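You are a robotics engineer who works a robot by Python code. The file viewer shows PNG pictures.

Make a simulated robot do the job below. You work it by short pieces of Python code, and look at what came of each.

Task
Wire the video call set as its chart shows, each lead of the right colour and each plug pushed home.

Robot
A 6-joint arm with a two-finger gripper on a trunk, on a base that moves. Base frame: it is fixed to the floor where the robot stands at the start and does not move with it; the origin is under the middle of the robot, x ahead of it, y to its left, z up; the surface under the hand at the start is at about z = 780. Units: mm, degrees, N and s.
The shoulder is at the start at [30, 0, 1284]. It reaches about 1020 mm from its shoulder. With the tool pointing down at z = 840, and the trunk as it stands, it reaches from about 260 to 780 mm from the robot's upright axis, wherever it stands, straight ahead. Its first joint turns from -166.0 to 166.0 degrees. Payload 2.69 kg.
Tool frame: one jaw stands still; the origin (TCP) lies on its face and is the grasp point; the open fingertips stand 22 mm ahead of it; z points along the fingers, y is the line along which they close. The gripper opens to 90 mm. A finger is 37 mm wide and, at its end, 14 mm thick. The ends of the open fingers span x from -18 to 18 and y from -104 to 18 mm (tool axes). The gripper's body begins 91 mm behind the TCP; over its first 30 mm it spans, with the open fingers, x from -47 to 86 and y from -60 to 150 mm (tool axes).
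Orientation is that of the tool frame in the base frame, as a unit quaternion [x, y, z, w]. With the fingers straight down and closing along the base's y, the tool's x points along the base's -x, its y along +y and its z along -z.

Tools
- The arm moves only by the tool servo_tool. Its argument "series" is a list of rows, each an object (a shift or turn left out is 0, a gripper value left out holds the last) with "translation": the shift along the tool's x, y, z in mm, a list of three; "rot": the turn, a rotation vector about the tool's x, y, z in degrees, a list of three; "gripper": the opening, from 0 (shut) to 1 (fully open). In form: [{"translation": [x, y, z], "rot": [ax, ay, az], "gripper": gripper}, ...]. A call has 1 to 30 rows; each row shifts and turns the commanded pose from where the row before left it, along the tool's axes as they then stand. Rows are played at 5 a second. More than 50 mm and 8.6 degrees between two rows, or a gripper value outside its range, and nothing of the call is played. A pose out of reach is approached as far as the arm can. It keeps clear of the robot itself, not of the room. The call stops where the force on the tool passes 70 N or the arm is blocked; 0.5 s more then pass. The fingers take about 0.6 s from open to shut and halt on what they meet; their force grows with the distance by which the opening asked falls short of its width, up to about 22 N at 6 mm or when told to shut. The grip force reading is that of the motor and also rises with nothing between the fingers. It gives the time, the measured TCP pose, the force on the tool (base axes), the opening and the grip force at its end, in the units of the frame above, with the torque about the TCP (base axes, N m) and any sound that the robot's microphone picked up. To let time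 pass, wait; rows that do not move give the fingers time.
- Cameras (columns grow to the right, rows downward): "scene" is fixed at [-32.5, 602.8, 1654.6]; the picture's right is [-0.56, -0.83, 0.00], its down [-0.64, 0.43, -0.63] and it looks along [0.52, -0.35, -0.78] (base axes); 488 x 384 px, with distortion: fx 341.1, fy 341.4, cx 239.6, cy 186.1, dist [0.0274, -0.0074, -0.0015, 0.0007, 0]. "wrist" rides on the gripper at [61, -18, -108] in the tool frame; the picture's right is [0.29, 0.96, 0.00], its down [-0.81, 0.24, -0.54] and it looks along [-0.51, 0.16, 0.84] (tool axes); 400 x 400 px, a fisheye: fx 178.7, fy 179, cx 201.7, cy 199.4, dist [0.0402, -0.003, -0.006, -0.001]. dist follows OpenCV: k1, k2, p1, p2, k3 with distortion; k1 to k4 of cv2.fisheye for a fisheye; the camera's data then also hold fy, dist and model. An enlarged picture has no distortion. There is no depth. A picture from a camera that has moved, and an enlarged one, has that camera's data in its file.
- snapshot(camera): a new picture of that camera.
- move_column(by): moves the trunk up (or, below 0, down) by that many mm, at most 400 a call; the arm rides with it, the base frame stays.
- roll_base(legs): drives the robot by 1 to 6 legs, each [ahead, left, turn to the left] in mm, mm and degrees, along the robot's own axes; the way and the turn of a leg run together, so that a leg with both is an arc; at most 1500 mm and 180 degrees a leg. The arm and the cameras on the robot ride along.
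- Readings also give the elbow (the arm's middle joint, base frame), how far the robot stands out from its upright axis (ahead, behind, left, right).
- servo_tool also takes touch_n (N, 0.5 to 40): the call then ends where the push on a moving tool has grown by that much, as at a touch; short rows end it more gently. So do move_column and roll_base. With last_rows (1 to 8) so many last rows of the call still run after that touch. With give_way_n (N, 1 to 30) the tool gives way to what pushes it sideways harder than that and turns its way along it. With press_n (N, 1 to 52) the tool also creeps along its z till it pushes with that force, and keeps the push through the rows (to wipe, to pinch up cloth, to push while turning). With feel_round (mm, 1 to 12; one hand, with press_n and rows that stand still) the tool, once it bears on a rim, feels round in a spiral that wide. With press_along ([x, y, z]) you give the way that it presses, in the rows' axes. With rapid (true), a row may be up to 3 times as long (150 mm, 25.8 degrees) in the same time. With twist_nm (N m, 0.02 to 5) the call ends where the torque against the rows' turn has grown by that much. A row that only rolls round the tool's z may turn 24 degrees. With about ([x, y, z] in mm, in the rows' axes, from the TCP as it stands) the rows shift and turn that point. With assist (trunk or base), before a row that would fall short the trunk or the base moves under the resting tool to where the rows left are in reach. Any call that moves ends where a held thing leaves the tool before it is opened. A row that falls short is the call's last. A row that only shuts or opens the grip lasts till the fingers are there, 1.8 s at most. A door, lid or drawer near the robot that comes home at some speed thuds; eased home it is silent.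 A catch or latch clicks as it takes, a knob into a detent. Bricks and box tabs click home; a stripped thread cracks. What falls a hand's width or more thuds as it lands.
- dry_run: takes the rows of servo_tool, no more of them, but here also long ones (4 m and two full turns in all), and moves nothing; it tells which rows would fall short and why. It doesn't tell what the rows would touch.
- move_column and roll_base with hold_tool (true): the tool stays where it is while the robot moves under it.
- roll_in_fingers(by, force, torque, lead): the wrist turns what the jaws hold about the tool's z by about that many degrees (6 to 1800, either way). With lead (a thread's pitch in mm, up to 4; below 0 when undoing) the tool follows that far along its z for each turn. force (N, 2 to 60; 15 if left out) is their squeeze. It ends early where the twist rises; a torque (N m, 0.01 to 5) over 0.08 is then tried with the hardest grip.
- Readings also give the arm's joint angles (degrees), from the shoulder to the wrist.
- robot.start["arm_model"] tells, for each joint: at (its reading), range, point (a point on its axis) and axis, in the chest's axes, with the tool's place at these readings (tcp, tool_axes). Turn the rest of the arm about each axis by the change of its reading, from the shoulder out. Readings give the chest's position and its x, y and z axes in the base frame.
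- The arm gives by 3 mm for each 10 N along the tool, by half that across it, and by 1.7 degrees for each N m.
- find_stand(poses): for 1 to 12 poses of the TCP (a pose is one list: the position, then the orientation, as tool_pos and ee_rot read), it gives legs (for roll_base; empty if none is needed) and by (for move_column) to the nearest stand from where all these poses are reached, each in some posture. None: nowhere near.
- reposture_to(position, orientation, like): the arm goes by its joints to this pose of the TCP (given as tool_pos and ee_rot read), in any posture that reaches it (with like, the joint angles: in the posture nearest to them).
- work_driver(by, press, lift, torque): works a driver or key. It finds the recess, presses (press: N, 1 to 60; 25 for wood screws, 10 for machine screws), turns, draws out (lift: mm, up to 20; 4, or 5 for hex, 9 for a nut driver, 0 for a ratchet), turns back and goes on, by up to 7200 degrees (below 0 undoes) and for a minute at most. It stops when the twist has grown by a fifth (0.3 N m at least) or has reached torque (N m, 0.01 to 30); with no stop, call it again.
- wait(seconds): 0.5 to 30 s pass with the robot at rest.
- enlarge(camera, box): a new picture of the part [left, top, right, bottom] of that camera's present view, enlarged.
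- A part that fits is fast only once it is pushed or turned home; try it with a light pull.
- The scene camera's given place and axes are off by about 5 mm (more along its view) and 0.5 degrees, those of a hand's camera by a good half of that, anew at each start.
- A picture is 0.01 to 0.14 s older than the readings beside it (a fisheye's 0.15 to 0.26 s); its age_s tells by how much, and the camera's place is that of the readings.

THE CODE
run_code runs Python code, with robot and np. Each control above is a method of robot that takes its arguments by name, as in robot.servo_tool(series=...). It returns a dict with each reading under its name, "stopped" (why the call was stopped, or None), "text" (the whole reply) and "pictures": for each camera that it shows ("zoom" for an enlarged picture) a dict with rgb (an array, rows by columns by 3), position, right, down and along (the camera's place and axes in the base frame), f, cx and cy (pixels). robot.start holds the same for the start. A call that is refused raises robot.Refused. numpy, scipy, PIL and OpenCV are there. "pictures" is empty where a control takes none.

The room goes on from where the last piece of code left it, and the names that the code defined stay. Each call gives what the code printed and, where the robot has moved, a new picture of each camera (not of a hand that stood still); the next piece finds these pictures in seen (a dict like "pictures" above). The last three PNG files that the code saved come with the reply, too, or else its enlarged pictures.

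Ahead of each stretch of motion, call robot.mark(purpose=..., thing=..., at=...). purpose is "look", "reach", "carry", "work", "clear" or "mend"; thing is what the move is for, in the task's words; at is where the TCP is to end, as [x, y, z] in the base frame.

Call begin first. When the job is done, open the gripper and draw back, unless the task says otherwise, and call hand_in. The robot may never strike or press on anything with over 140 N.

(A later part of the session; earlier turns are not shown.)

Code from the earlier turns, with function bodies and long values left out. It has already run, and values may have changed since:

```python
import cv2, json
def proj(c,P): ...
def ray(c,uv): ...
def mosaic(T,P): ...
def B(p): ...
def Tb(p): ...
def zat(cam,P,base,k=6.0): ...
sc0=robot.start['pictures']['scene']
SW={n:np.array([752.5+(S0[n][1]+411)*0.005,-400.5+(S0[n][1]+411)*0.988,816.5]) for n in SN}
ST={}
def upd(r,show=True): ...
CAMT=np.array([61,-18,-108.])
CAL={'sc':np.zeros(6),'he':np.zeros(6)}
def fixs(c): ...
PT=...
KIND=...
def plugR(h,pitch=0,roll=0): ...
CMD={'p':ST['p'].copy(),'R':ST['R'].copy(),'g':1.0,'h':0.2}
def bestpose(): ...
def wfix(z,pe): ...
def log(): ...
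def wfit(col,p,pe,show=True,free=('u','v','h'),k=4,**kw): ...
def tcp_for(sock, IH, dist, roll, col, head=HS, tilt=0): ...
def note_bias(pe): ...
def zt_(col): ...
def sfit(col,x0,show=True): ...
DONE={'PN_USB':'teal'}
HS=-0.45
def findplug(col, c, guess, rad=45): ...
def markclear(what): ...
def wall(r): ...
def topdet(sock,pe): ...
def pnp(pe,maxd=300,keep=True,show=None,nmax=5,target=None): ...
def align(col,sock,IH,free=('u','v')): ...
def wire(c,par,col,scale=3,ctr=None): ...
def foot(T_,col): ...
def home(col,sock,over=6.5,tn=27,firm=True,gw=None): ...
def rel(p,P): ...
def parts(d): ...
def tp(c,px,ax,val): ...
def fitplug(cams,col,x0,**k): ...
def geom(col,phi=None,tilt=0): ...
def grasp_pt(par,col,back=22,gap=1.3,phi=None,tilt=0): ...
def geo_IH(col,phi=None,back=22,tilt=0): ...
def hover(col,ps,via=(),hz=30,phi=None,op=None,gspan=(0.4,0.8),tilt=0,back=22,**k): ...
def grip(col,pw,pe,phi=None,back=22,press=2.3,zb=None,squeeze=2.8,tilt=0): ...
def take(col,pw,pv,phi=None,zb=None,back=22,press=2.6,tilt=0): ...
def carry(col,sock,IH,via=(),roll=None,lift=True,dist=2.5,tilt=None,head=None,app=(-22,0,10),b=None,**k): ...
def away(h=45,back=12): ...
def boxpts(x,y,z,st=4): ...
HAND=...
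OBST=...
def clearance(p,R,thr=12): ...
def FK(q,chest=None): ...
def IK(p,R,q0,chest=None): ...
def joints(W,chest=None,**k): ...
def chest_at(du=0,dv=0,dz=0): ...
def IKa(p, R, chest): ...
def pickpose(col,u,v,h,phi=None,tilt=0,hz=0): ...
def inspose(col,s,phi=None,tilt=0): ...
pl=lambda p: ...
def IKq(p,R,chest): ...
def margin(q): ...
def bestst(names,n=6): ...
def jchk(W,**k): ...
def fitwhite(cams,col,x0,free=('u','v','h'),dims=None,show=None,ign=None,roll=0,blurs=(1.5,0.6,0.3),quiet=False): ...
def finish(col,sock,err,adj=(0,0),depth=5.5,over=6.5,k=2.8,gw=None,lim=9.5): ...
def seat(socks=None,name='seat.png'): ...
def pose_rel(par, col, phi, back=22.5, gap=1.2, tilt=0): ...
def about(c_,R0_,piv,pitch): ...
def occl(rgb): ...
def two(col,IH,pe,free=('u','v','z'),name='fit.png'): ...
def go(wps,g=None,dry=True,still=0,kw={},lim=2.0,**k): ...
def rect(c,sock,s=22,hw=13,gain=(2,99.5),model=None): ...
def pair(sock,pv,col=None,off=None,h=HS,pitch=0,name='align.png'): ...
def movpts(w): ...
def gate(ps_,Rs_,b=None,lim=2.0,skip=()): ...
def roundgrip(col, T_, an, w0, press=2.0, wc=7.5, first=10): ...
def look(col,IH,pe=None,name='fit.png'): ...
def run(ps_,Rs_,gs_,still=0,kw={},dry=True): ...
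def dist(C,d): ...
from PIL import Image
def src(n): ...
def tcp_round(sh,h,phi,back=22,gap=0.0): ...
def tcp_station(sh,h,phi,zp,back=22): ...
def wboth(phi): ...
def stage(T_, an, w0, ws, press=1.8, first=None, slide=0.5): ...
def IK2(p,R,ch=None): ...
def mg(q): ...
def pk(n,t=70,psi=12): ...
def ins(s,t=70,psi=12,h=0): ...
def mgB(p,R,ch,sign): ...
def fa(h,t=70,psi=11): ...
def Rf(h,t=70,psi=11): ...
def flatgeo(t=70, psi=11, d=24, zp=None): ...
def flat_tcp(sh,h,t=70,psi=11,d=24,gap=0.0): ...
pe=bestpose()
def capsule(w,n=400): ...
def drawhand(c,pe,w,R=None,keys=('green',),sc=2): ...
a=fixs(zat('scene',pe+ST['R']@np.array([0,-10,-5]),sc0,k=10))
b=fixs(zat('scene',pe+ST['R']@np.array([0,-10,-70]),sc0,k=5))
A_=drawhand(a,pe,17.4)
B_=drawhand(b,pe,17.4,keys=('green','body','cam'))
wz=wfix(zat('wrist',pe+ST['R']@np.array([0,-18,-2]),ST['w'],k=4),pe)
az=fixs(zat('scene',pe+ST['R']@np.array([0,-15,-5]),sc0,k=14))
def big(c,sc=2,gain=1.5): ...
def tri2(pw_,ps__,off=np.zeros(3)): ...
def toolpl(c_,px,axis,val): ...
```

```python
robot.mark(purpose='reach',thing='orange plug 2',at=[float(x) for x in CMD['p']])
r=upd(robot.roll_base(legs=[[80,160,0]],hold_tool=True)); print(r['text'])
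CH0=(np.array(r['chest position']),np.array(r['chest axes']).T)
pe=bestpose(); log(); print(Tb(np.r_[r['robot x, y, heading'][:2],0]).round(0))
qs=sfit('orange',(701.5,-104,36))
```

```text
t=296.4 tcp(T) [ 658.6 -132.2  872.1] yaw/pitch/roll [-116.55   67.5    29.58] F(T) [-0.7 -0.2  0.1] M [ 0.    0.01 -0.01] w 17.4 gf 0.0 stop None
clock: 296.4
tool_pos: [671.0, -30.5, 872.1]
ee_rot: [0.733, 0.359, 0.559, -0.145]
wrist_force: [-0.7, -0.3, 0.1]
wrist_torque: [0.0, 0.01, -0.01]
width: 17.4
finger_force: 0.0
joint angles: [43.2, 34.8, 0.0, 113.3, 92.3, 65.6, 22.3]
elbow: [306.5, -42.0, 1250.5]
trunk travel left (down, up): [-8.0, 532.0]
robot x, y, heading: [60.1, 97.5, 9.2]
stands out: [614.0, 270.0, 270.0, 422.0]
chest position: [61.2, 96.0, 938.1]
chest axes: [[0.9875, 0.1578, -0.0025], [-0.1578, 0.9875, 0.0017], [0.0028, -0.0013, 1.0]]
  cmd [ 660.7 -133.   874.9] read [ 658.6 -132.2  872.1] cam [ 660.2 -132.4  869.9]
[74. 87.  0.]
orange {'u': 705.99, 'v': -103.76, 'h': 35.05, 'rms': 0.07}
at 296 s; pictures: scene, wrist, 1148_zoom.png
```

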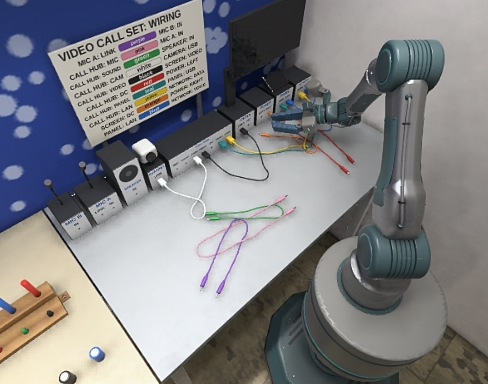

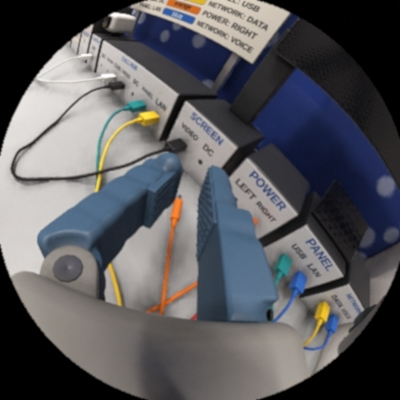

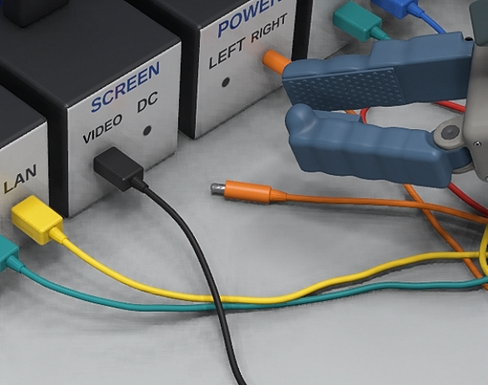

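```python
PSI=4; TF=70
note_bias(pe); bb=np.array([1.8,0.5,3.9])
gp=flat_tcp((qs['u'],qs['v']),qs['h'],TF,PSI,gap=2.0); print(gp.round(1),clearance(gp,Rf(qs['h'],TF,PSI),30))
robot.mark(purpose='reach',thing='orange plug 2',at=[float(x) for x in B(gp)])
an=fa(qs['h'],TF,PSI)
W=[(gp+bb+[-2,-1,35],*an),(gp+bb+[0,0,15],*an)]
jchk(W)
r=go(W,still=1,vmax=30)
pe=bestpose(); log(); note_bias(pe)
qw=wfit('orange',qs,pe); 
a=fixs(zat('scene',B(gp+[0,0,-5]),sc0,k=12))
Image.fromarray(np.hstack([cv2.resize(qw['im'],(770,770)),big(a)])).save('h.png')
```

```text
bias [ 1.3 -0.7  3.9] mean [2.5 1.5 4. ]
[ 692.4 -120.9  805.3] [('fixed', 'table', -0.8), ('fixed', 'row1', 29.7), ('body', 'table', 27.5), ('green', 'table', 9.8), ('moving', 'table', 1.9)]
rows 4 min [ 40.  36. 108.  92.  64.  25.] max [ 42.  43. 111.  95.  65.  28.] step [2. 3. 2. 1. 1. 3.]
t=297.7 tcp(T) [ 691.7 -120.5  820.6] yaw/pitch/roll [-134.89   70.04   10.79] F(T) [-0.9 -0.4 -0.4] M [-0.02 -0.03 -0.04] w 17.4 gf 0.0 stop None
  cmd [ 694.2 -120.4  824.2] read [ 691.7 -120.5  820.6] cam [ 692.  -121.5  819.2]
  bias [2.3 0.6 4.3] mean [2.2 1.  4.1]
orange {'u': 699.03, 'v': -106.05, 'h': 35.78, 'rms': 0.1}
at 298 s; pictures: scene, wrist, h.png
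```

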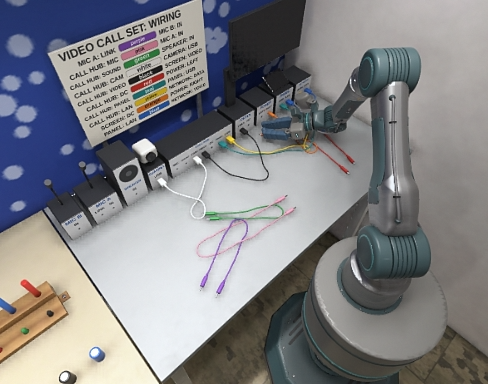

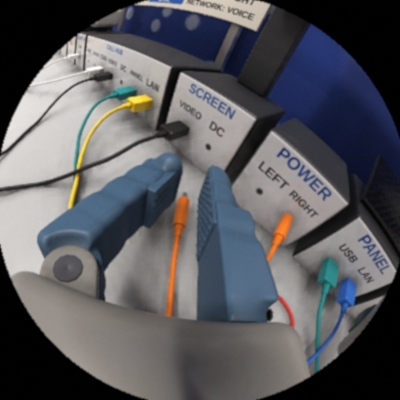

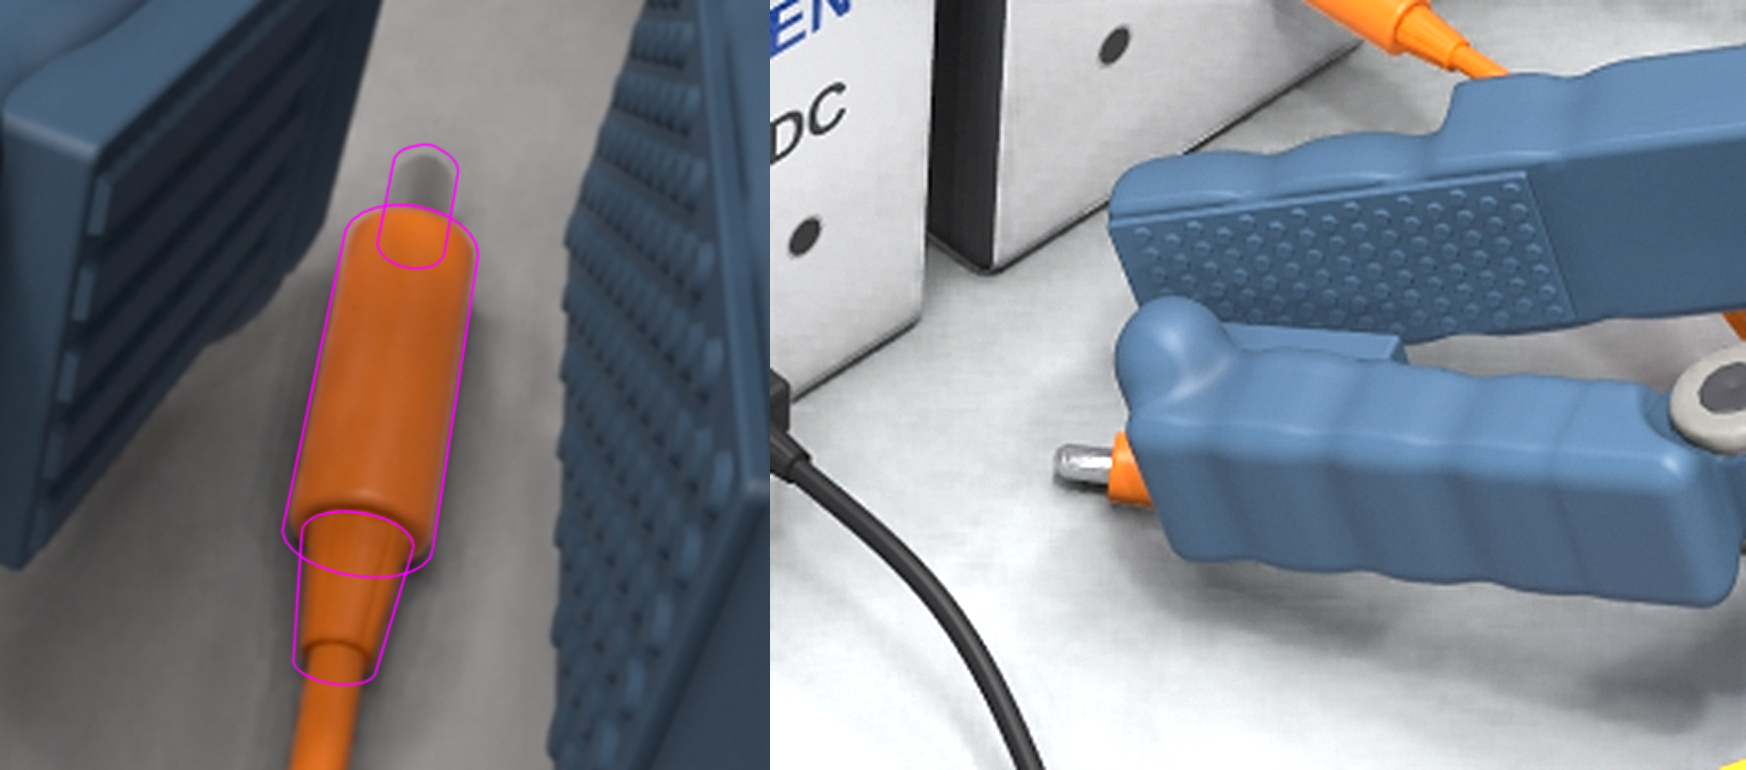

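```python
print(CAL, CAMT)
q2=wfit('orange',qw,pe,free=('u','v','h','z'),blurs=(0.8,0.4)); print(q2['z'], zt_('orange'))
def toolpl2(c_,px,axis,val,sc=2,pe_=None):
    pe_=pe if pe_ is None else pe_
    o=ST['R'].T@(c_['position']-pe_); d=ST['R'].T@ray(c_,(np.array(px)+0.5)/sc-0.5); return (o+d*(val-o[axis])/d[axis]).round(1)
print('pad front up',toolpl2(a,(1110-770,222),1,0),'rear up',toolpl2(a,(1525-770,173),1,0),'rear low',toolpl2(a,(1577-770,318),1,0))
print('plug (scene) in tool',(ST['R'].T@(B([qs['u'],qs['v'],qs['z']])-pe)).round(1),'wrist',(ST['R'].T@(B([qw['u'],qw['v'],qw['z']])-pe)).round(1),'wrist free z',(ST['R'].T@(B([q2['u'],q2['v'],q2['z']])-pe)).round(1))
print('scene dir in tool',(ST['R'].T@(pe-a['position'])/np.linalg.norm(pe-a['position'])).round(2))
pv=pnp(pe,keep=False); print(Tb(pv-pe).round(1))
Image.fromarray(cv2.resize(q2['im'],(800,800))).save('h.png')
```

```text
{'sc': array([ 0.11351341,  5.56228473, -2.18865393,  0.01104695, -0.22411549,
       -0.40019707]), 'he': array([ 0.90260503, -1.50093396, -1.75023706, -0.10581888,  0.05852501,
        0.24876986]), 'pl': array([755.34309776,   9.75334067, 815.99824803, 780.90042017]), 'dv': {(np.float64(387.7), np.float64(-210.8), np.float64(1221.8)): array([ 0.17748688, -0.09811064, -0.41581782, -0.01694923,  0.03220784,
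       -0.0115072 ]), (np.float64(498.6), np.float64(-145.0), np.float64(1220.8)): array([ 0.33337698,  0.25060707, -0.43104765,  0.02898242, -0.00592917,
        0.00568566]), (np.float64(498.8), np.float64(-144.3), np.float64(1072.3)): array([-0.1596987 , -0.39065777,  0.48869335,  0.02671897, -0.02379842,
       -0.03567552]), (np.float64(603.7), np.float64(-125.8), np.float64(949.4)): array([ 0.67718886, -0.30277027, -0.25932598, -0.02257638, -0.03958658,
       -0.00857331]), (np.float64(600.7), np.float64(72.1), np.float64(929.2)): array([ 0.68541534,  0.26534382,  0.92918842,  0.0460472 , -0.04498698,
       -0.06471434]), (np.float64(687.1), np.float64(-197.0), np.float64(926.6)): array([-0.21371668, -0.21722442, -0.381651  , -0.02322299,  0.02032959,
        0.00729501]), (np.float64(587.2), np.float64(104.4), np.float64(928.5)): array([-0.81719139,  0.65225151,  0.0431043 ,  0.03801572,  0.02856774,
        0.06865691]), (np.float64(644.7), np.float64(111.7), np.float64(929.2)): array([-0.73697623, -0.21152602,  0.50780118, -0.03559092,  0.00524599,
        0.00653774])}} [  61.  -18. -108.]
orange {'u': 702.82, 'v': -104.19, 'z': 781.91, 'h': 35.86, 'rms': 0.03}
781.9067443743396 787.4000000000001
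pad front up [19.4 -0.  19.3] rear up [ 18.8   0.  -46.7] rear low [-11.2   0.  -46.8]
plug (scene) in tool [-23.   -8.1  31. ] wrist [-25.2 -10.2  24.3] wrist free z [-29.   -9.9  30.1]
scene dir in tool [-0.63  0.71  0.31]
  no sockets
[0. 0. 0.]
at 298 s; pictures: h.png
```

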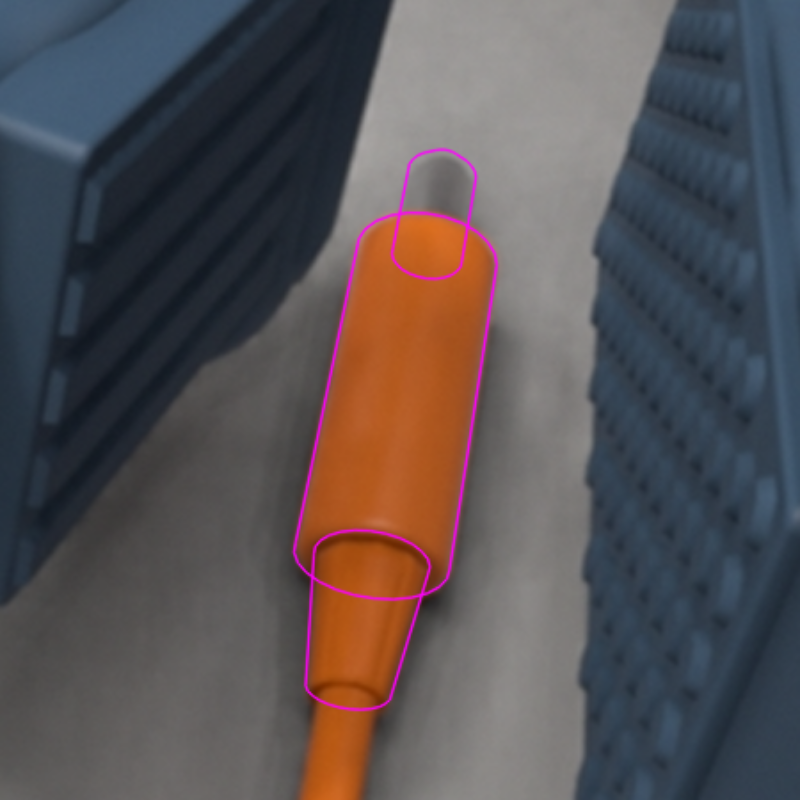

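```python
h_=np.radians(35.5); ef=np.array([np.cos(h_),np.sin(h_),0]); el=np.array([-np.sin(h_),np.cos(h_),0])
c=Tb(CMD['p'])+ef*0.3+el*1.0
zs=[-5,-10,-13.5,-15.5,-17,-18.5,-20,-21.5,-23]
r=run([B(c+[0,0,z_]) for z_ in zs],[CMD['R']]*len(zs),[None]*len(zs),kw=dict(touch_n=3),dry=False)
print(r['text'])
def contact2(r,h,rz=-24):
    F=Tb(r.get('mean force') or r['wrist_force']); M=Tb(r['wrist_torque'])*1000; a=np.radians(h); Rz=np.array([[np.cos(a),np.sin(a),0],[-np.sin(a),np.cos(a),0],[0,0,1]])
    F=Rz@F; M=Rz@M; print('  F fwd/left/up',F.round(1),'M',M.round(0),'contact fwd %.1f left %.1f'%((rz*F[0]-M[1])/F[2],(M[0]+rz*F[1])/F[2]))
contact2(r,35.5)
pe=bestpose(); log()
q2=wfit('orange',q2,pe,free=('u','v','h','z'),blurs=(0.8,0.4)); print('in tool',(ST['R'].T@(B([q2['u'],q2['v'],q2['z']])-pe)).round(1))
a=fixs(zat('scene',B(gp+[0,0,-5]),sc0,k=12))
Image.fromarray(np.hstack([cv2.resize(q2['im'],(770,770)),big(a)])).save('h.png')
```

```text
t=299.9 tcp(T) [ 691.7 -119.6  801.9] yaw/pitch/roll [-134.96   69.76   10.91] F(T) [-0.1  0.2  2. ] M [-0.04  0.04  0.01] w 17.4 gf 0.1 stop stopped in row 9: the force on the tool changed by as much as was asked; the commanded pose now lies on the row's line, as far along as the tool got
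!! STOPPED
clock: 299.9
tool_pos: [701.8, -13.0, 801.9]
ee_rot: [0.753, 0.321, 0.543, -0.188]
wrist_force: [-0.1, 0.2, 2.0]
wrist_torque: [-0.05, 0.03, 0.01]
width: 17.4
finger_force: 0.1
joint angles: [39.8, 44.7, 0.0, 108.3, 95.8, 64.8, 24.6]
elbow: [360.3, -60.2, 1199.0]
joints allow a turn about the tool's z of: [140.0, -190.0]
trunk travel left (down, up): [-8.0, 532.0]
robot x, y, heading: [60.0, 97.4, 9.2]
stands out: [647.0, 270.0, 270.0, 410.0]
chest position: [61.2, 95.9, 938.1]
chest axes: [[0.9875, 0.1578, -0.0026], [-0.1578, 0.9875, 0.0017], [0.0028, -0.0013, 1.0]]
stopped in row 9: the force on the tool changed by as much as was asked; the commanded pose now lies on the row's line, as far along as the tool got
  F fwd/left/up [0.1 0.2 2. ] M [-15.  56.  10.] contact fwd -29.0 left -10.0
  cmd [ 693.8 -118.6  806. ] read [ 691.7 -119.6  801.9] cam [ 692.7 -120.4  799.7]
orange {'u': 704.43, 'v': -104.14, 'z': 783.13, 'h': 36.07, 'rms': 0.03}
in tool [-9.7 -7.2 23.8]
at 300 s; pictures: scene, wrist, h.png
```

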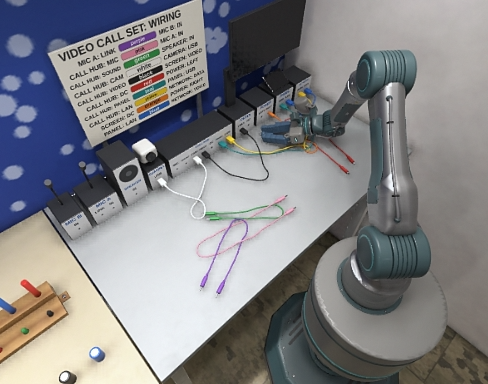

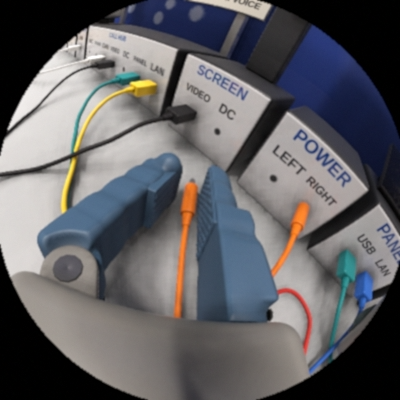

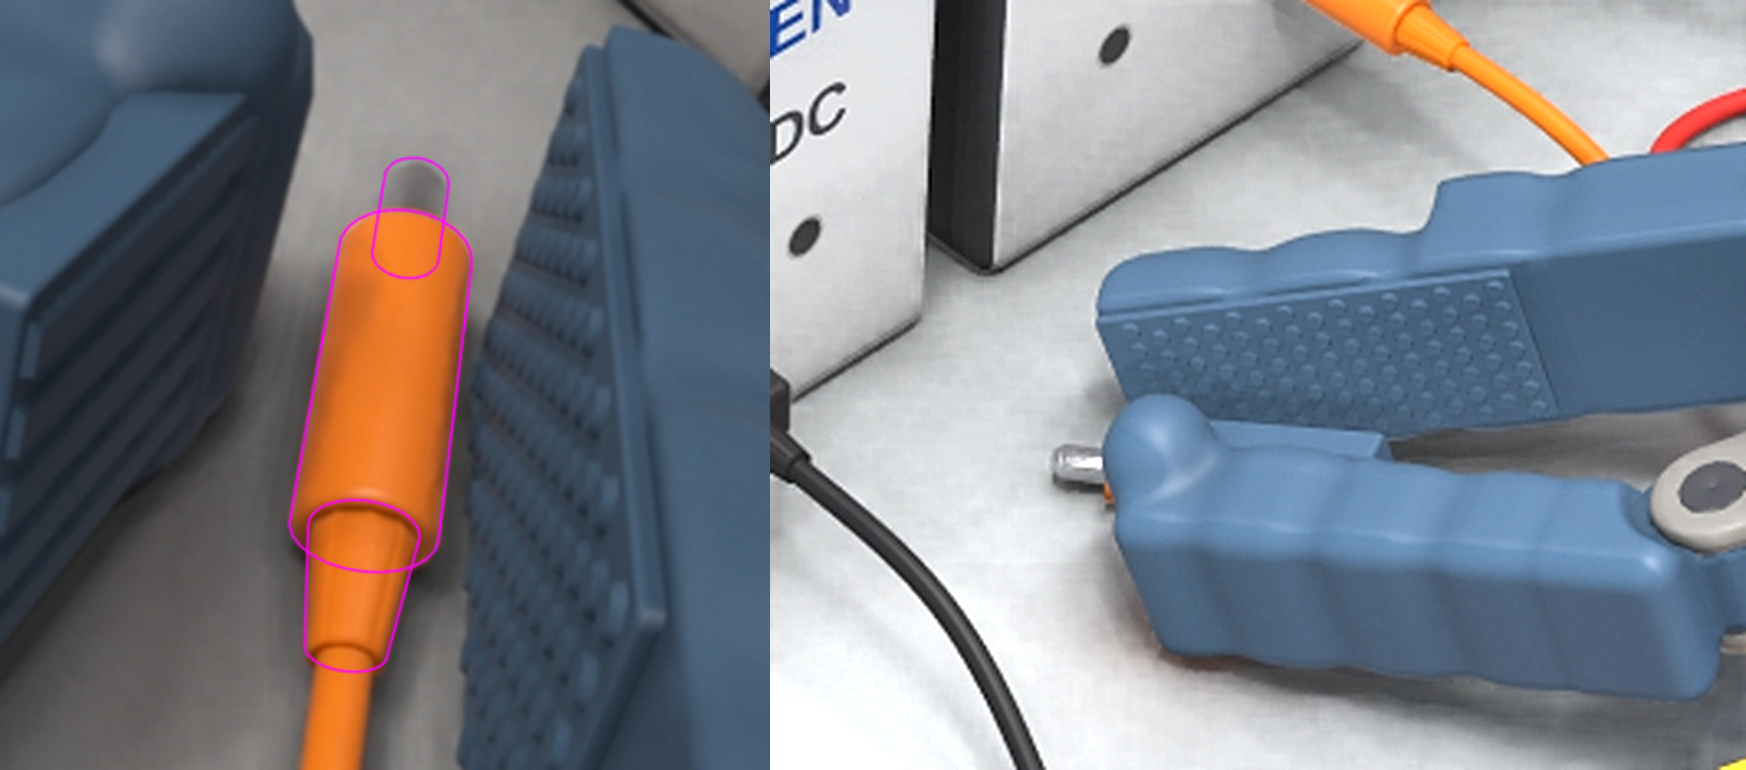

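```python
c=Tb(CMD['p'])
r=run([B(c+[0,0,-1.0]),B(c+[0,0,-2.2])],[CMD['R']]*2,[14/90,None],still=2,dry=False); contact2(r,35.5)
if r['mean force'][2]<4:
    r=run([CMD['p']+[0,0,-1.0]],[CMD['R']],[None],still=2,dry=False); contact2(r,35.5)
r=upd(robot.servo_tool(series=[{'gripper':7.0/90},{},{}])); CMD['g']=7.0/90; contact2(r,35.5)
pe=bestpose(); log()
q2=wfit('orange',q2,pe,free=('u','v','h'),blurs=(0.8,0.4)); print('in tool',(ST['R'].T@(B([q2['u'],q2['v'],q2['z']])-pe)).round(1))
a=fixs(zat('scene',B(gp+[0,0,-5]),sc0,k=12))
Image.fromarray(np.hstack([cv2.resize(q2['im'],(770,770)),big(a)])).save('h.png')
```

```text
t=300.8 tcp(T) [ 692.8 -119.7  801.6] yaw/pitch/roll [-134.51   69.78   11.09] F(T) [-3.1 -1.7  6. ] M [-0.1   0.03  0.01] w 13.4 gf 0.0 stop None
  F fwd/left/up [-2.2  1.1  5.2] M [-58.  84.  10.] contact fwd -6.2 left -16.2
t=301.8 tcp(T) [ 692.8 -119.7  801.6] yaw/pitch/roll [-134.57   69.67   11.29] F(T) [-3.7 -1.   5.3] M [-0.04  0.04  0.04] w 9.2 gf 11.4 stop None
  F fwd/left/up [-2.5  1.2  5. ] M [-15.  56.  40.] contact fwd 0.5 left -8.6
  cmd [ 693.8 -118.6  803.8] read [ 692.8 -119.7  801.6] cam [ 692.3 -119.1  801.7]
orange {'u': 706.52, 'v': -104.54, 'h': 36.71, 'rms': 0.06}
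in tool [-10.3  -5.5  25. ]
at 302 s; pictures: scene, wrist, h.png
```

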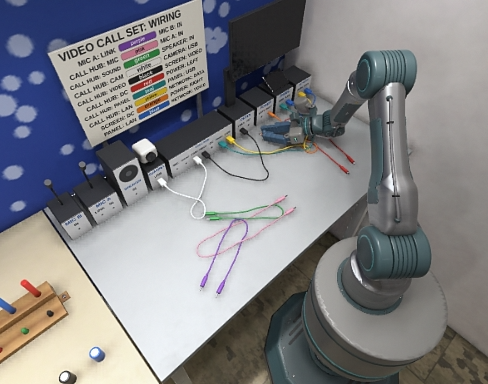

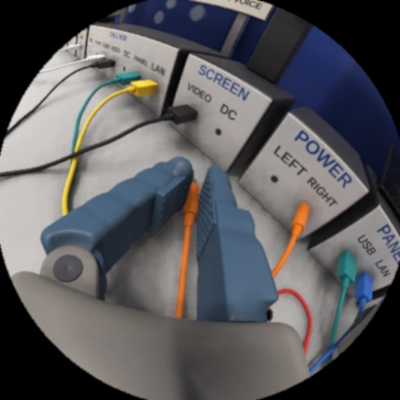

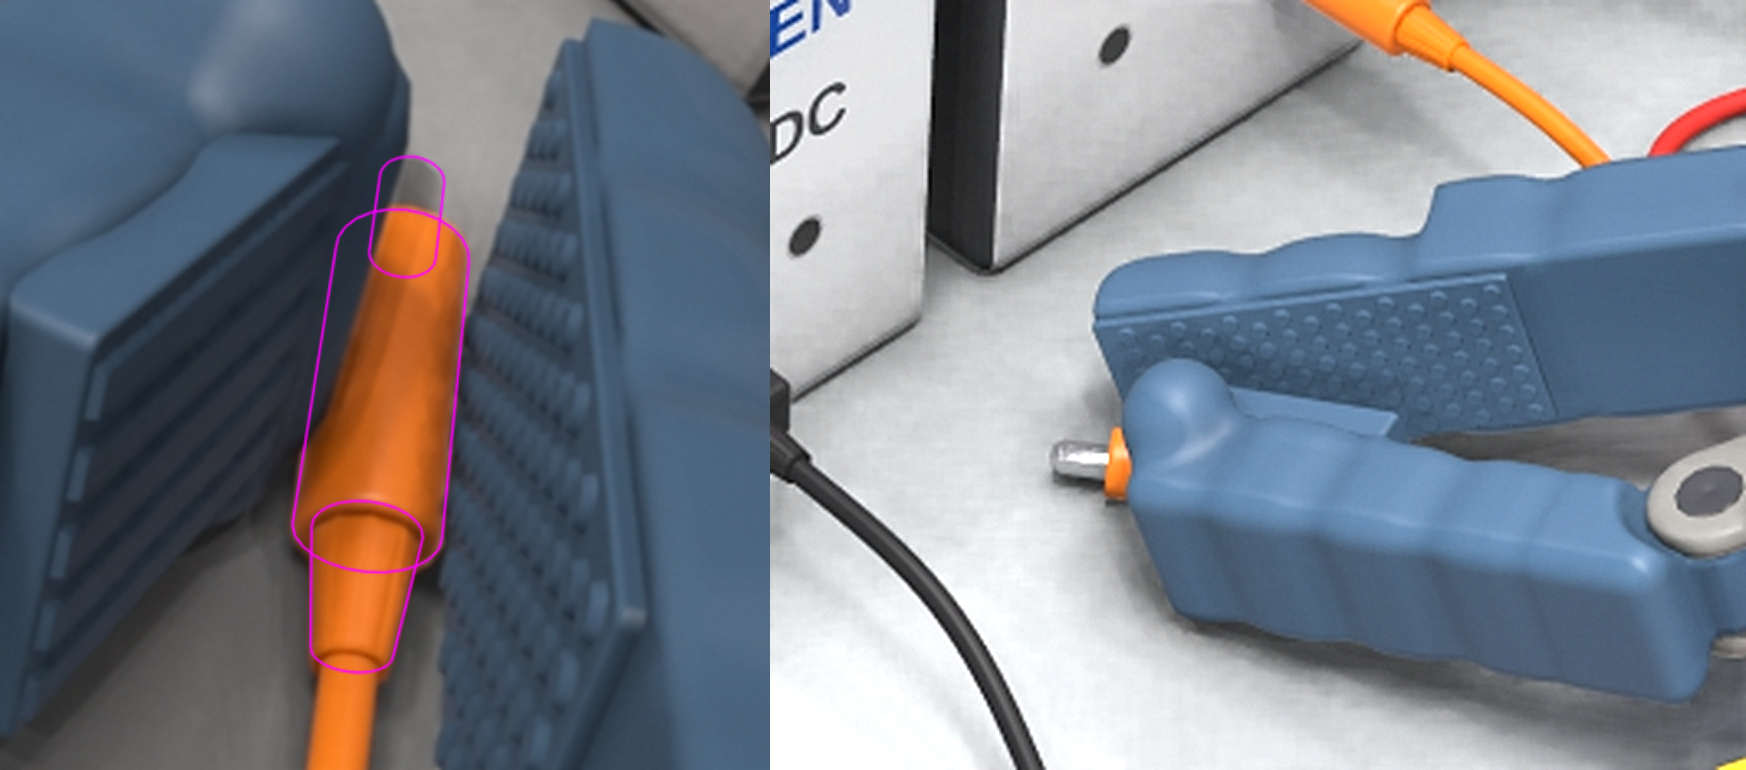

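```python
def movpts2(w):
    piv=np.array([-50.,-80.]); v0=np.array([-29.5,5.0])-piv; R_=np.linalg.norm(v0)
    a0=np.arcsin(v0[0]/R_); a1_=np.arcsin((v0[0]+17.4-w)/R_); d=a1_-a0
    M=np.array([[np.cos(d),np.sin(d)],[-np.sin(d),np.cos(d)]])
    out=[]
    for t in np.linspace(0,1,31):
        yo,zo=(1-t)*np.array([-45,10.5])+t*np.array([-70,-80]); 
        for s in np.linspace(0,16,5):
            for x_ in (-17,-8,0,8,17): out.append((x_,*(M@(np.array([yo+s,zo-0.27*s])-piv)+piv)))
    bc=M@v0+piv
    rng=np.random.default_rng(0); dd=rng.normal(size=(120,3)); dd/=np.linalg.norm(dd,axis=1)[:,None]
    for x_ in (-12.5,-4,4,12.5): out+=list(dd*10+[x_,bc[0]+1.5,bc[1]])
    return np.array(out)
HAND['moving']=movpts2(9.2)
def addseated():
    for n in DONE:
        col=DONE[n] if isinstance(DONE[n],str) else None
        s=SW[n]; k=KIND[col] if col else 'usb'; d=PT[k]
        OBST['p_'+n]=((s[0]-27.5,s[0]),(s[1]-d['W']/2,s[1]+d['W']/2),(816-d['H']/2,816+d['H']/2))
        OBST['r_'+n]=((s[0]-38,s[0]-27),(s[1]-3.5,s[1]+3.5),(812.5,819.5))
print(DONE); addseated()
a=fixs(zat('scene',pe+ST['R']@np.array([0,40,-80]),sc0,k=5))
im=cv2.resize(a['rgb'],None,fx=2,fy=2,interpolation=cv2.INTER_CUBIC)
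pe2=pe+[0,0,3]
for k_,colr in (('white',(255,0,0)),('moving',(255,0,255)),('fixed',(255,255,0))):
    uv=np.array([proj(a,p) for p in HAND[k_]@ST['R'].T+pe2])*2+0.5
    cv2.polylines(im,[cv2.convexHull((uv*16).astype(np.int32))],True,colr,1,cv2.LINE_AA,4)
Image.fromarray(im).save('h.png')
IH=(np.array([-9.6,-5.5,24.6]),Rf(0,70,4).T@plugR(0))
for psi in (4,-8,-12,-15,-18):
  for dist in (3,-5.5):
    T_=tcp_for('S_DC',IH,dist,-psi,'orange',head=HS-180,tilt=-70)
    print(psi,dist,T_.round(1),clearance(T_,Rf(HS,70,psi),16),IKq(B(T_),Rf(HS,70,psi),CH0).round(0))
```

```text
{'PN_USB': 'teal', 'H_PANEL': 'teal', 'H_LAN': 'yellow', 'N_DATA': 'yellow', 'N_VOICE': 'blue', 'PN_LAN': 'blue', 'P_RIGHT': 'orange', 'CAM_USB': 'white', 'H_CAM': 'white', 'H_VIDEO': 'black', 'S_VIDEO': 'black'}
4 3 [721.7 -86.7 833.8] [('fixed', 'row1', 5.4), ('moving', 'row1', 15.8), ('moving', 'p_S_VIDEO', -0.8), ('moving', 'r_S_VIDEO', -0.0)] [ 23.  34. 125. 155.  51.   5.]
4 -5.5 [730.2 -86.8 833.8] [('fixed', 'row1', -3.1), ('moving', 'row1', 7.3), ('moving', 'p_S_VIDEO', -2.2), ('moving', 'r_S_VIDEO', -2.9)] [ 23.  35. 124. 155.  50.   5.]
-8 3 [721.6 -90.3 832.5] [('fixed', 'row1', 5.4), ('moving', 'row1', 15.9), ('moving', 'p_S_VIDEO', 2.3), ('moving', 'r_S_VIDEO', 1.4)] [ 26.  35. 124. 146.  52.  21.]
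-8 -5.5 [730.1 -90.4 832.5] [('fixed', 'row1', -3.0), ('moving', 'row1', 7.4), ('moving', 'p_S_VIDEO', -2.8), ('moving', 'r_S_VIDEO', 1.4)] [ 25.  36. 122. 146.  51.  21.]
-12 3 [721.6 -91.5 831.9] [('fixed', 'row1', 5.5), ('moving', 'row1', 15.9), ('moving', 'p_S_VIDEO', 2.3), ('moving', 'r_S_VIDEO', 3.0)] [ 26.  36. 123. 144.  52.  26.]
-12 -5.5 [730.1 -91.5 831.9] [('fixed', 'row1', -3.0), ('moving', 'row1', 7.4), ('moving', 'p_S_VIDEO', -0.6), ('moving', 'r_S_VIDEO', 3.7)] [ 26.  36. 122. 144.  52.  26.]
-15 3 [721.6 -92.3 831.4] [('fixed', 'row1', 5.5), ('white', 'table', 15.5), ('moving', 'row1', 15.9), ('moving', 'p_S_VIDEO', 2.5), ('moving', 'r_S_VIDEO', 4.1)] [ 27.  36. 123. 142.  53.  30.]
-15 -5.5 [730.1 -92.4 831.4] [('fixed', 'row1', -3.0), ('white', 'table', 15.5), ('moving', 'row1', 7.4), ('moving', 'p_S_VIDEO', 0.9), ('moving', 'r_S_VIDEO', 5.4)] [ 26.  36. 121. 142.  52.  30.]
-18 3 [721.6 -93.1 830.9] [('fixed', 'row1', 5.5), ('white', 'table', 7.4), ('moving', 'row1', 15.9), ('moving', 'p_S_VIDEO', 3.4), ('moving', 'r_S_VIDEO', 5.5)] [ 28.  36. 122. 140.  54.  33.]
-18 -5.5 [730.1 -93.2 830.9] [('fixed', 'row1', -3.0), ('white', 'table', 7.4), ('moving', 'row1', 7.4), ('moving', 'p_S_VIDEO', 2.5), ('moving', 'r_S_VIDEO', 6.9)] [ 27.  37. 121. 140.  53.  34.]
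at 302 s; pictures: h.png
```

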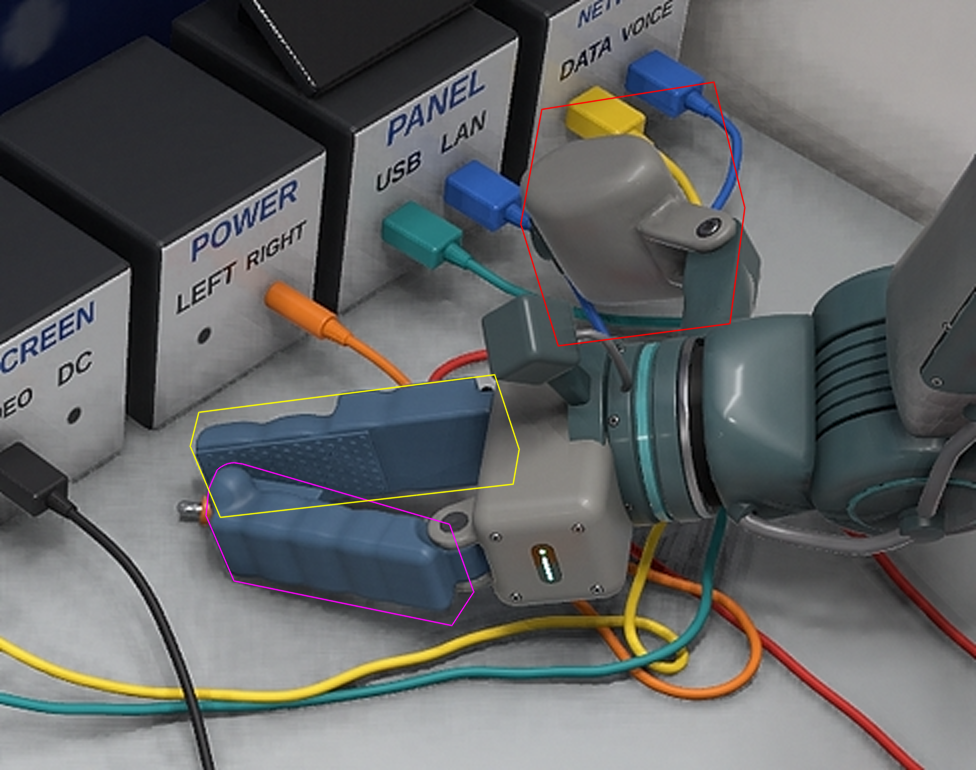

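```python
tcp_imp=np.array([706.2,-104.3,786.7])-Tb(CMD['R']@IH[0]); bf=Tb(CMD['p'])+[0,0,1.5]-tcp_imp; print('b',bf.round(1))
bf=np.array([0.5*(bf[0]+2.2),0.5*(bf[1]+1.0),bf[2]])
pre=tcp_for('S_DC',IH,3.5,16,'orange',head=HS-180,tilt=-70)+bf; print(pre.round(1))
robot.mark(purpose='carry',thing='orange plug 2 to SCREEN DC',at=[float(x) for x in B(pre-bf)])
c=Tb(CMD['p']); an=fa(HS,70,-16)
W=[(c+[0,0,16],CMD['h'],CMD['tilt'],CMD['roll']),(pre+[-24,-6,6],*fa(6,70,-12)),(pre+[-7,0,0],*an),(pre,*an)]
jchk(W,wmax=5.5,vmax=25,rad=20)
r=go(W,still=2,wmax=5.5,vmax=25,rad=20,lim=1.0)
pe=bestpose(); log(); note_bias(pe)
q3=two('orange',IH,pe,free=('u','v','z','h','pitch'))
```

```text
b [1.5 0.6 0.9]
[723.  -91.8 832.1]
rows 11 min [ 27.  35. 108.  95.  53.  26.] max [ 39.  44. 124. 141.  64.  31.] step [2. 2. 3. 7. 2. 1.]
   1 [ 694. -119.  810. -145.  -70.   -4.] [('fixed', 'table', 0.0), ('moving', 'table', 0.9)]
   10 [ 718.  -92.  832. -180.  -70.   16.] [('moving', 'r_S_VIDEO', 3.0)]
   11 [ 723.  -92.  832. -180.  -70.   16.] [('moving', 'p_S_VIDEO', 3.1), ('moving', 'r_S_VIDEO', 2.9)]
t=304.6 tcp(T) [722.5 -92.9 827.9] yaw/pitch/roll [142.99  64.87 -39.74] F(T) [ 0.1  0.6 -0.2] M [ 0.01 -0.    0.  ] w 9.2 gf 11.7 stop None
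  cmd [723.  -91.8 832.1] read [722.5 -92.9 827.9] cam [723.5 -92.8 827.1]
  bias [-0.   1.1  4.6] mean [1.6 0.8 4.2]
Traceback (most recent call last):
  File "code196", line 11, in <module>
    q3=two('orange',IH,pe,free=('u','v','z','h','pitch'))
  File "code151", line 6, in two
    q=fitplug([cw,cs],col,[p['u'],p['v'],p['z'],p['h'],p['pitch']],roll=p['roll'],show=True,free=free,ign=[fmask(cw['rgb']),occl(cs['rgb'])],blurs=(0.8,0.4))
  File "code102", line 28, in fitplug
    def fitplug(cams,col,x0,**k): return (fitwhite if col=='white' else fitplug0)(cams,col,x0,**k)
                                         ~~~~~~~~~~~~~~~~~~~~~~~~~~~~~~~~~~~~~~~~^^^^^^^^^^^^^^^^^
  File "code30", line 29, in fitplug
    lv=np.percentile(mv[s0<0],70); M=np.clip((M/lv-0.25)/0.5,0,1)
IndexError: index -1 is out of bounds for axis 0 with size 0
at 305 s; pictures: scene, wrist, 1175_zoom.png, 1176_zoom.png
```

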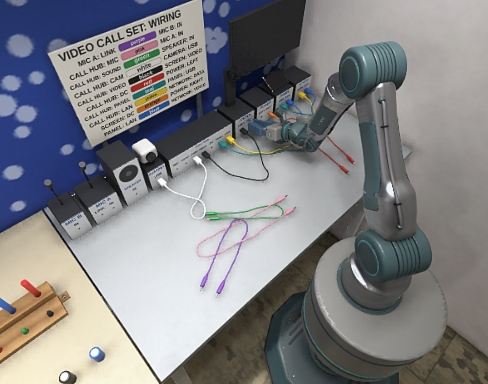

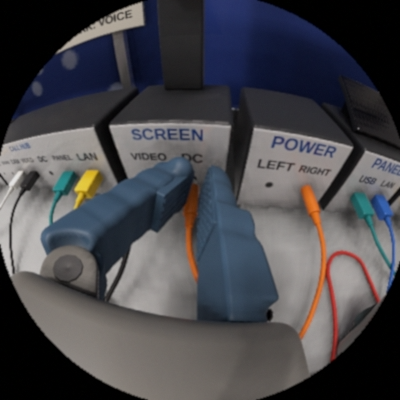

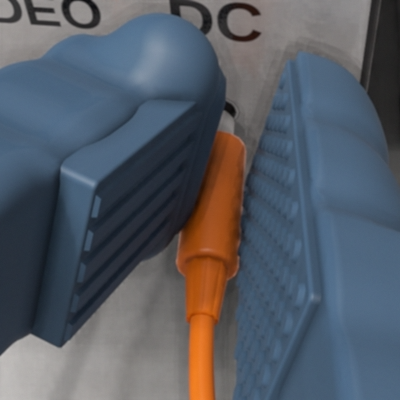

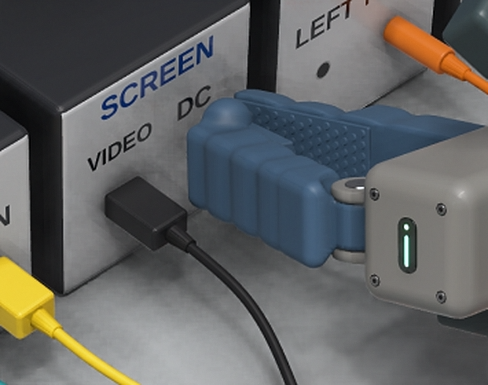

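```python
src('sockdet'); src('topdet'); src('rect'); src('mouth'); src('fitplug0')
pv=pnp(pe,keep=False); print(Tb(pv).round(1),Tb(pe).round(1))
```

```text
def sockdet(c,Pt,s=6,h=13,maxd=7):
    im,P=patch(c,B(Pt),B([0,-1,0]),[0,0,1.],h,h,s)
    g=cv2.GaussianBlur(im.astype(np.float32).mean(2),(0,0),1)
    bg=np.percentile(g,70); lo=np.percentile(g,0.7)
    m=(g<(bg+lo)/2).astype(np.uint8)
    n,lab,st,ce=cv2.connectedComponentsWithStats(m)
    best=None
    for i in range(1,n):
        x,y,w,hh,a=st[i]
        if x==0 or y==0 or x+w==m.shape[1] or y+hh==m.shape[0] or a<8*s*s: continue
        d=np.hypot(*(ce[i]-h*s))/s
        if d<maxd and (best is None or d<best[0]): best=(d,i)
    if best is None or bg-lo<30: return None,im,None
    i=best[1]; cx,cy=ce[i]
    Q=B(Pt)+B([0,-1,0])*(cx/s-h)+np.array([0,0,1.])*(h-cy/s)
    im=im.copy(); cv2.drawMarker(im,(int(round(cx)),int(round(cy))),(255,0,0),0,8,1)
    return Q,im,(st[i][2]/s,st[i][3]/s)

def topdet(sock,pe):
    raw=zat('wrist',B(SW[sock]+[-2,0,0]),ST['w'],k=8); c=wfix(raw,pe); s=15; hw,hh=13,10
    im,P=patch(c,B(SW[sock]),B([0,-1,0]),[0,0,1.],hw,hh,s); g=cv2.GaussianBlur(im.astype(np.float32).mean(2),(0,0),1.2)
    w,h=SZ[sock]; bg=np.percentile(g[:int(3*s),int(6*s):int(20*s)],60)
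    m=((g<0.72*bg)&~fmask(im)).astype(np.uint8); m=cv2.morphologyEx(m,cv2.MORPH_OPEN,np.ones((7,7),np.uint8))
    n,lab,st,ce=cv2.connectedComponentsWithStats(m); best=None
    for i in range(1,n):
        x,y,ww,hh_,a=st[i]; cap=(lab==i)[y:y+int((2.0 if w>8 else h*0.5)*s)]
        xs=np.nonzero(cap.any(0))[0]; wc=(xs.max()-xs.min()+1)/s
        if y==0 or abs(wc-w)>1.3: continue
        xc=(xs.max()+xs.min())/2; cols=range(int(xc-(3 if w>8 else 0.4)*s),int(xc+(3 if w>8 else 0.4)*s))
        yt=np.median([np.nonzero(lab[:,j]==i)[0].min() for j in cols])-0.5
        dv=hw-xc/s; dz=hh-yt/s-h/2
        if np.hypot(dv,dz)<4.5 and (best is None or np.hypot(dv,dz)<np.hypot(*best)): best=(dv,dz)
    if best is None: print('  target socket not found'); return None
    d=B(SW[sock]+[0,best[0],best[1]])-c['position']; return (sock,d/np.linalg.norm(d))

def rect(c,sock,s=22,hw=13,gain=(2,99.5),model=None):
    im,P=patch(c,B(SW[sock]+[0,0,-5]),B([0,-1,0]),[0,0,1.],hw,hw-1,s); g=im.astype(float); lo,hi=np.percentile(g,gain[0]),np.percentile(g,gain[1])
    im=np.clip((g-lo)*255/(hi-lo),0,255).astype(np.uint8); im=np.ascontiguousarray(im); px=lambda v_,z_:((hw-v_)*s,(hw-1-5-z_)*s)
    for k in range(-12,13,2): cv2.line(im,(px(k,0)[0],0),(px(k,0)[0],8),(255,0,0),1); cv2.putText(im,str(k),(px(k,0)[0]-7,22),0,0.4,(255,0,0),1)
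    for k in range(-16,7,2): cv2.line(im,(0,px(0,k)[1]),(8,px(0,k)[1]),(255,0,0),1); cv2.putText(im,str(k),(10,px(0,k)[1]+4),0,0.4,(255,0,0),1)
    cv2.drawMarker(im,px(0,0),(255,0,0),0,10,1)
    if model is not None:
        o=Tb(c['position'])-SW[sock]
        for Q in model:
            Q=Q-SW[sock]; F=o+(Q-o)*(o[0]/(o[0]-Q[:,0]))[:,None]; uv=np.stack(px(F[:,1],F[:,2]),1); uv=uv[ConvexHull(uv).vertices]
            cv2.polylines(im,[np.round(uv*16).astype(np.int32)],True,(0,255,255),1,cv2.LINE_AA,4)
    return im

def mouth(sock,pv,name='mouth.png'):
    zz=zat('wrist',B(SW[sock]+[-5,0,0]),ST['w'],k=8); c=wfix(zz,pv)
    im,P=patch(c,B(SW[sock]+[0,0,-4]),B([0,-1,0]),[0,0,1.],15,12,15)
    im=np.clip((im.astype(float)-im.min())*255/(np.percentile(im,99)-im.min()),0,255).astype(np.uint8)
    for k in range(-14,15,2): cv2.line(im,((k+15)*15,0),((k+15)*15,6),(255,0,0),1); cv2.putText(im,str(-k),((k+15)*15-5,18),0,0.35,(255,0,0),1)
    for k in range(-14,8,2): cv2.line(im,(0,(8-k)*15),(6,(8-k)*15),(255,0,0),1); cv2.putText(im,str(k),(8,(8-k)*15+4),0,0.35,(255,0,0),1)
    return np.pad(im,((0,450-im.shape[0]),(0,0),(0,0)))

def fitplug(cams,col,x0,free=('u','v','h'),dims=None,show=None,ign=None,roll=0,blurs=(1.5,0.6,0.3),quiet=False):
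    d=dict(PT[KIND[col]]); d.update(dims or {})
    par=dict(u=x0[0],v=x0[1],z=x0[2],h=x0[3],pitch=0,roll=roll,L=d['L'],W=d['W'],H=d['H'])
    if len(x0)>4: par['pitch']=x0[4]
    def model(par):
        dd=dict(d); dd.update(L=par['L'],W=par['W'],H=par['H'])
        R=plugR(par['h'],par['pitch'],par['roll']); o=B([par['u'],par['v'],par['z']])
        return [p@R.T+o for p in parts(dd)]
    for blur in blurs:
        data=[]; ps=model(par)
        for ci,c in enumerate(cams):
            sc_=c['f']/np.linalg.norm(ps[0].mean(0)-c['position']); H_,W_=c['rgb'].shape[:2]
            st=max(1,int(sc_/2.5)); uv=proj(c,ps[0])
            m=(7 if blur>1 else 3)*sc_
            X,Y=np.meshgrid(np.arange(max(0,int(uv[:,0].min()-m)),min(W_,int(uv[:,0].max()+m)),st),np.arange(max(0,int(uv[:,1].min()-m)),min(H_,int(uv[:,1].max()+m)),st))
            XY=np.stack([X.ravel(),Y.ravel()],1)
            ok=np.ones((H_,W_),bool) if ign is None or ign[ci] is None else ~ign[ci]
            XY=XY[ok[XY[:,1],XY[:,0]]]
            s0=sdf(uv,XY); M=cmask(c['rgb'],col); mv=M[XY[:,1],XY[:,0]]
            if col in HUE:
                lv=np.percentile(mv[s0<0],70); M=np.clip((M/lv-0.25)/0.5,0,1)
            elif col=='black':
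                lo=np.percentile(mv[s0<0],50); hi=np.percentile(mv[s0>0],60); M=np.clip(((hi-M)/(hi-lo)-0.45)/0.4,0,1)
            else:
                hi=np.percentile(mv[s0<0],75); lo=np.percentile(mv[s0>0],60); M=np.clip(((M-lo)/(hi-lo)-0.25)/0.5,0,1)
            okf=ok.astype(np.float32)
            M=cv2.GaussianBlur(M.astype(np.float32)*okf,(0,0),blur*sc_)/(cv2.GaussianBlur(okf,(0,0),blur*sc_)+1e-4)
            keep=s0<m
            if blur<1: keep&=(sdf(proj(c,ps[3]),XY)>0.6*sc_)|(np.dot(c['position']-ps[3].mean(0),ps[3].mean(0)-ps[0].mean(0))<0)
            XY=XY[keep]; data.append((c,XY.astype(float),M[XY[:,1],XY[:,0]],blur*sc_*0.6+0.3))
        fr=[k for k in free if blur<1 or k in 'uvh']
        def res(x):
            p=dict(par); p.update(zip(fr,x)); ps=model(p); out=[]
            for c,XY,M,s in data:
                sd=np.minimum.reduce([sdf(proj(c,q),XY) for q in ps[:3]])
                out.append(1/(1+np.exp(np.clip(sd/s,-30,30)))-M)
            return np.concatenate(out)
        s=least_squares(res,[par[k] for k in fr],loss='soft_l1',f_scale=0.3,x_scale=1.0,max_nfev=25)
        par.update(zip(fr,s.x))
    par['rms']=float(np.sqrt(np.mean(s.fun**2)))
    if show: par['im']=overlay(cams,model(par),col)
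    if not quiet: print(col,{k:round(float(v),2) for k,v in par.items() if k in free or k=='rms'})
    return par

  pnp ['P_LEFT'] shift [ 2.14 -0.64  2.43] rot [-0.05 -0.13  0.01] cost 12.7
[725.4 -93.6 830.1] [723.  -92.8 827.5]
at 305 s; pictures: 1178_zoom.png, 1179_zoom.png, 1180_zoom.png
```

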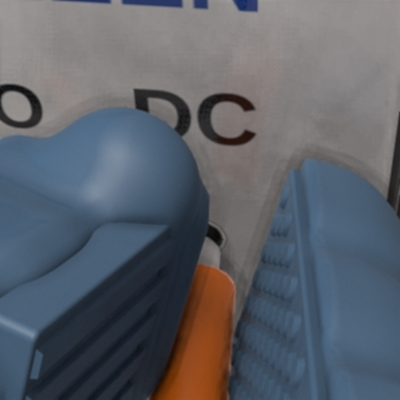

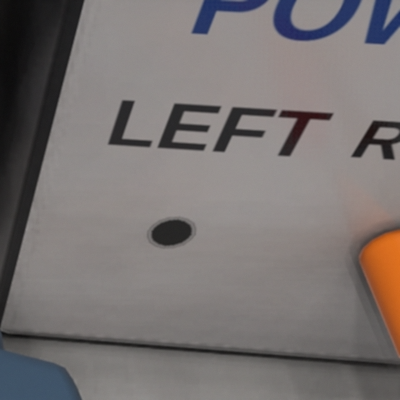

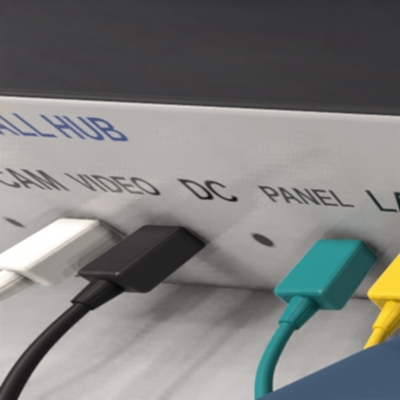

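```python
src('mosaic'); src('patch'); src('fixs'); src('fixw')
for n in ('T0','T1','T2','T3','S0','TT'):
    v=globals().get(n); print(n,type(v),len(v) if hasattr(v,'__len__') else '')
def facepts(V,Z): return B(np.stack([755.343+0.009753*V,V,Z],-1))
sF=5; V,Z=np.meshgrid(np.arange(630,-330,-1/sF),np.arange(875,778,-1/sF))
ims=[]
for n in ('T0','T2'):
    v=globals().get(n)
    if isinstance(v,list) and isinstance(v[0],dict):
        ims.append(mosaic([fixs(z_) for z_ in v],facepts(V,Z)))
Image.fromarray(np.vstack([np.vstack([i[:,:2400],i[:,2400:4800]]) for i in ims])).resize((1600,int(len(ims)*970*2/3))).save('h.png')
```

```text
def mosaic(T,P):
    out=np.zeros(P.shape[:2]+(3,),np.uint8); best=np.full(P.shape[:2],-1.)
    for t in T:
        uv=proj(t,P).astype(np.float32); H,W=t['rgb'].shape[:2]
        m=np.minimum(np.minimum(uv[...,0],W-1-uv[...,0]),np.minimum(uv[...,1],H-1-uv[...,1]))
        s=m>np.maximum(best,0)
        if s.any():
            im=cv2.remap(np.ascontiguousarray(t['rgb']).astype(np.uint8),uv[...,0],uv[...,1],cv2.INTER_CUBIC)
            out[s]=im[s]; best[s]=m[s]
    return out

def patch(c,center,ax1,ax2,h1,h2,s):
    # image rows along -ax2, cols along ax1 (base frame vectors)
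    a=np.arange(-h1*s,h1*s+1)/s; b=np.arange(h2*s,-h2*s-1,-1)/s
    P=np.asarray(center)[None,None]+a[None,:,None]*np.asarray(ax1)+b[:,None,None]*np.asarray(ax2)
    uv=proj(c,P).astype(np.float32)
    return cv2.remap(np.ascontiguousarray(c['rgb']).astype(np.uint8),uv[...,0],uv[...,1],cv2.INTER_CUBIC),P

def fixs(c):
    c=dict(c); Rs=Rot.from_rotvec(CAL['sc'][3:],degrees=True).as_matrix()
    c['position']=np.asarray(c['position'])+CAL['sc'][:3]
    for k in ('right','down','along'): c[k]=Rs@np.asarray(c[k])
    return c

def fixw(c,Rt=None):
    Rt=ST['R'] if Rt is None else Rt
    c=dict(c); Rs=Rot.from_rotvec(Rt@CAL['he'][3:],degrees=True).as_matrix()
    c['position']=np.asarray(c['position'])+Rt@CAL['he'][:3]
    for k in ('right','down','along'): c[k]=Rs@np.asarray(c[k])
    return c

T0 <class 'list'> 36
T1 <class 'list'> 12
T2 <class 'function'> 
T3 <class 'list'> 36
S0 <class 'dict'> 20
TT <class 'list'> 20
at 305 s; pictures: h.png
```

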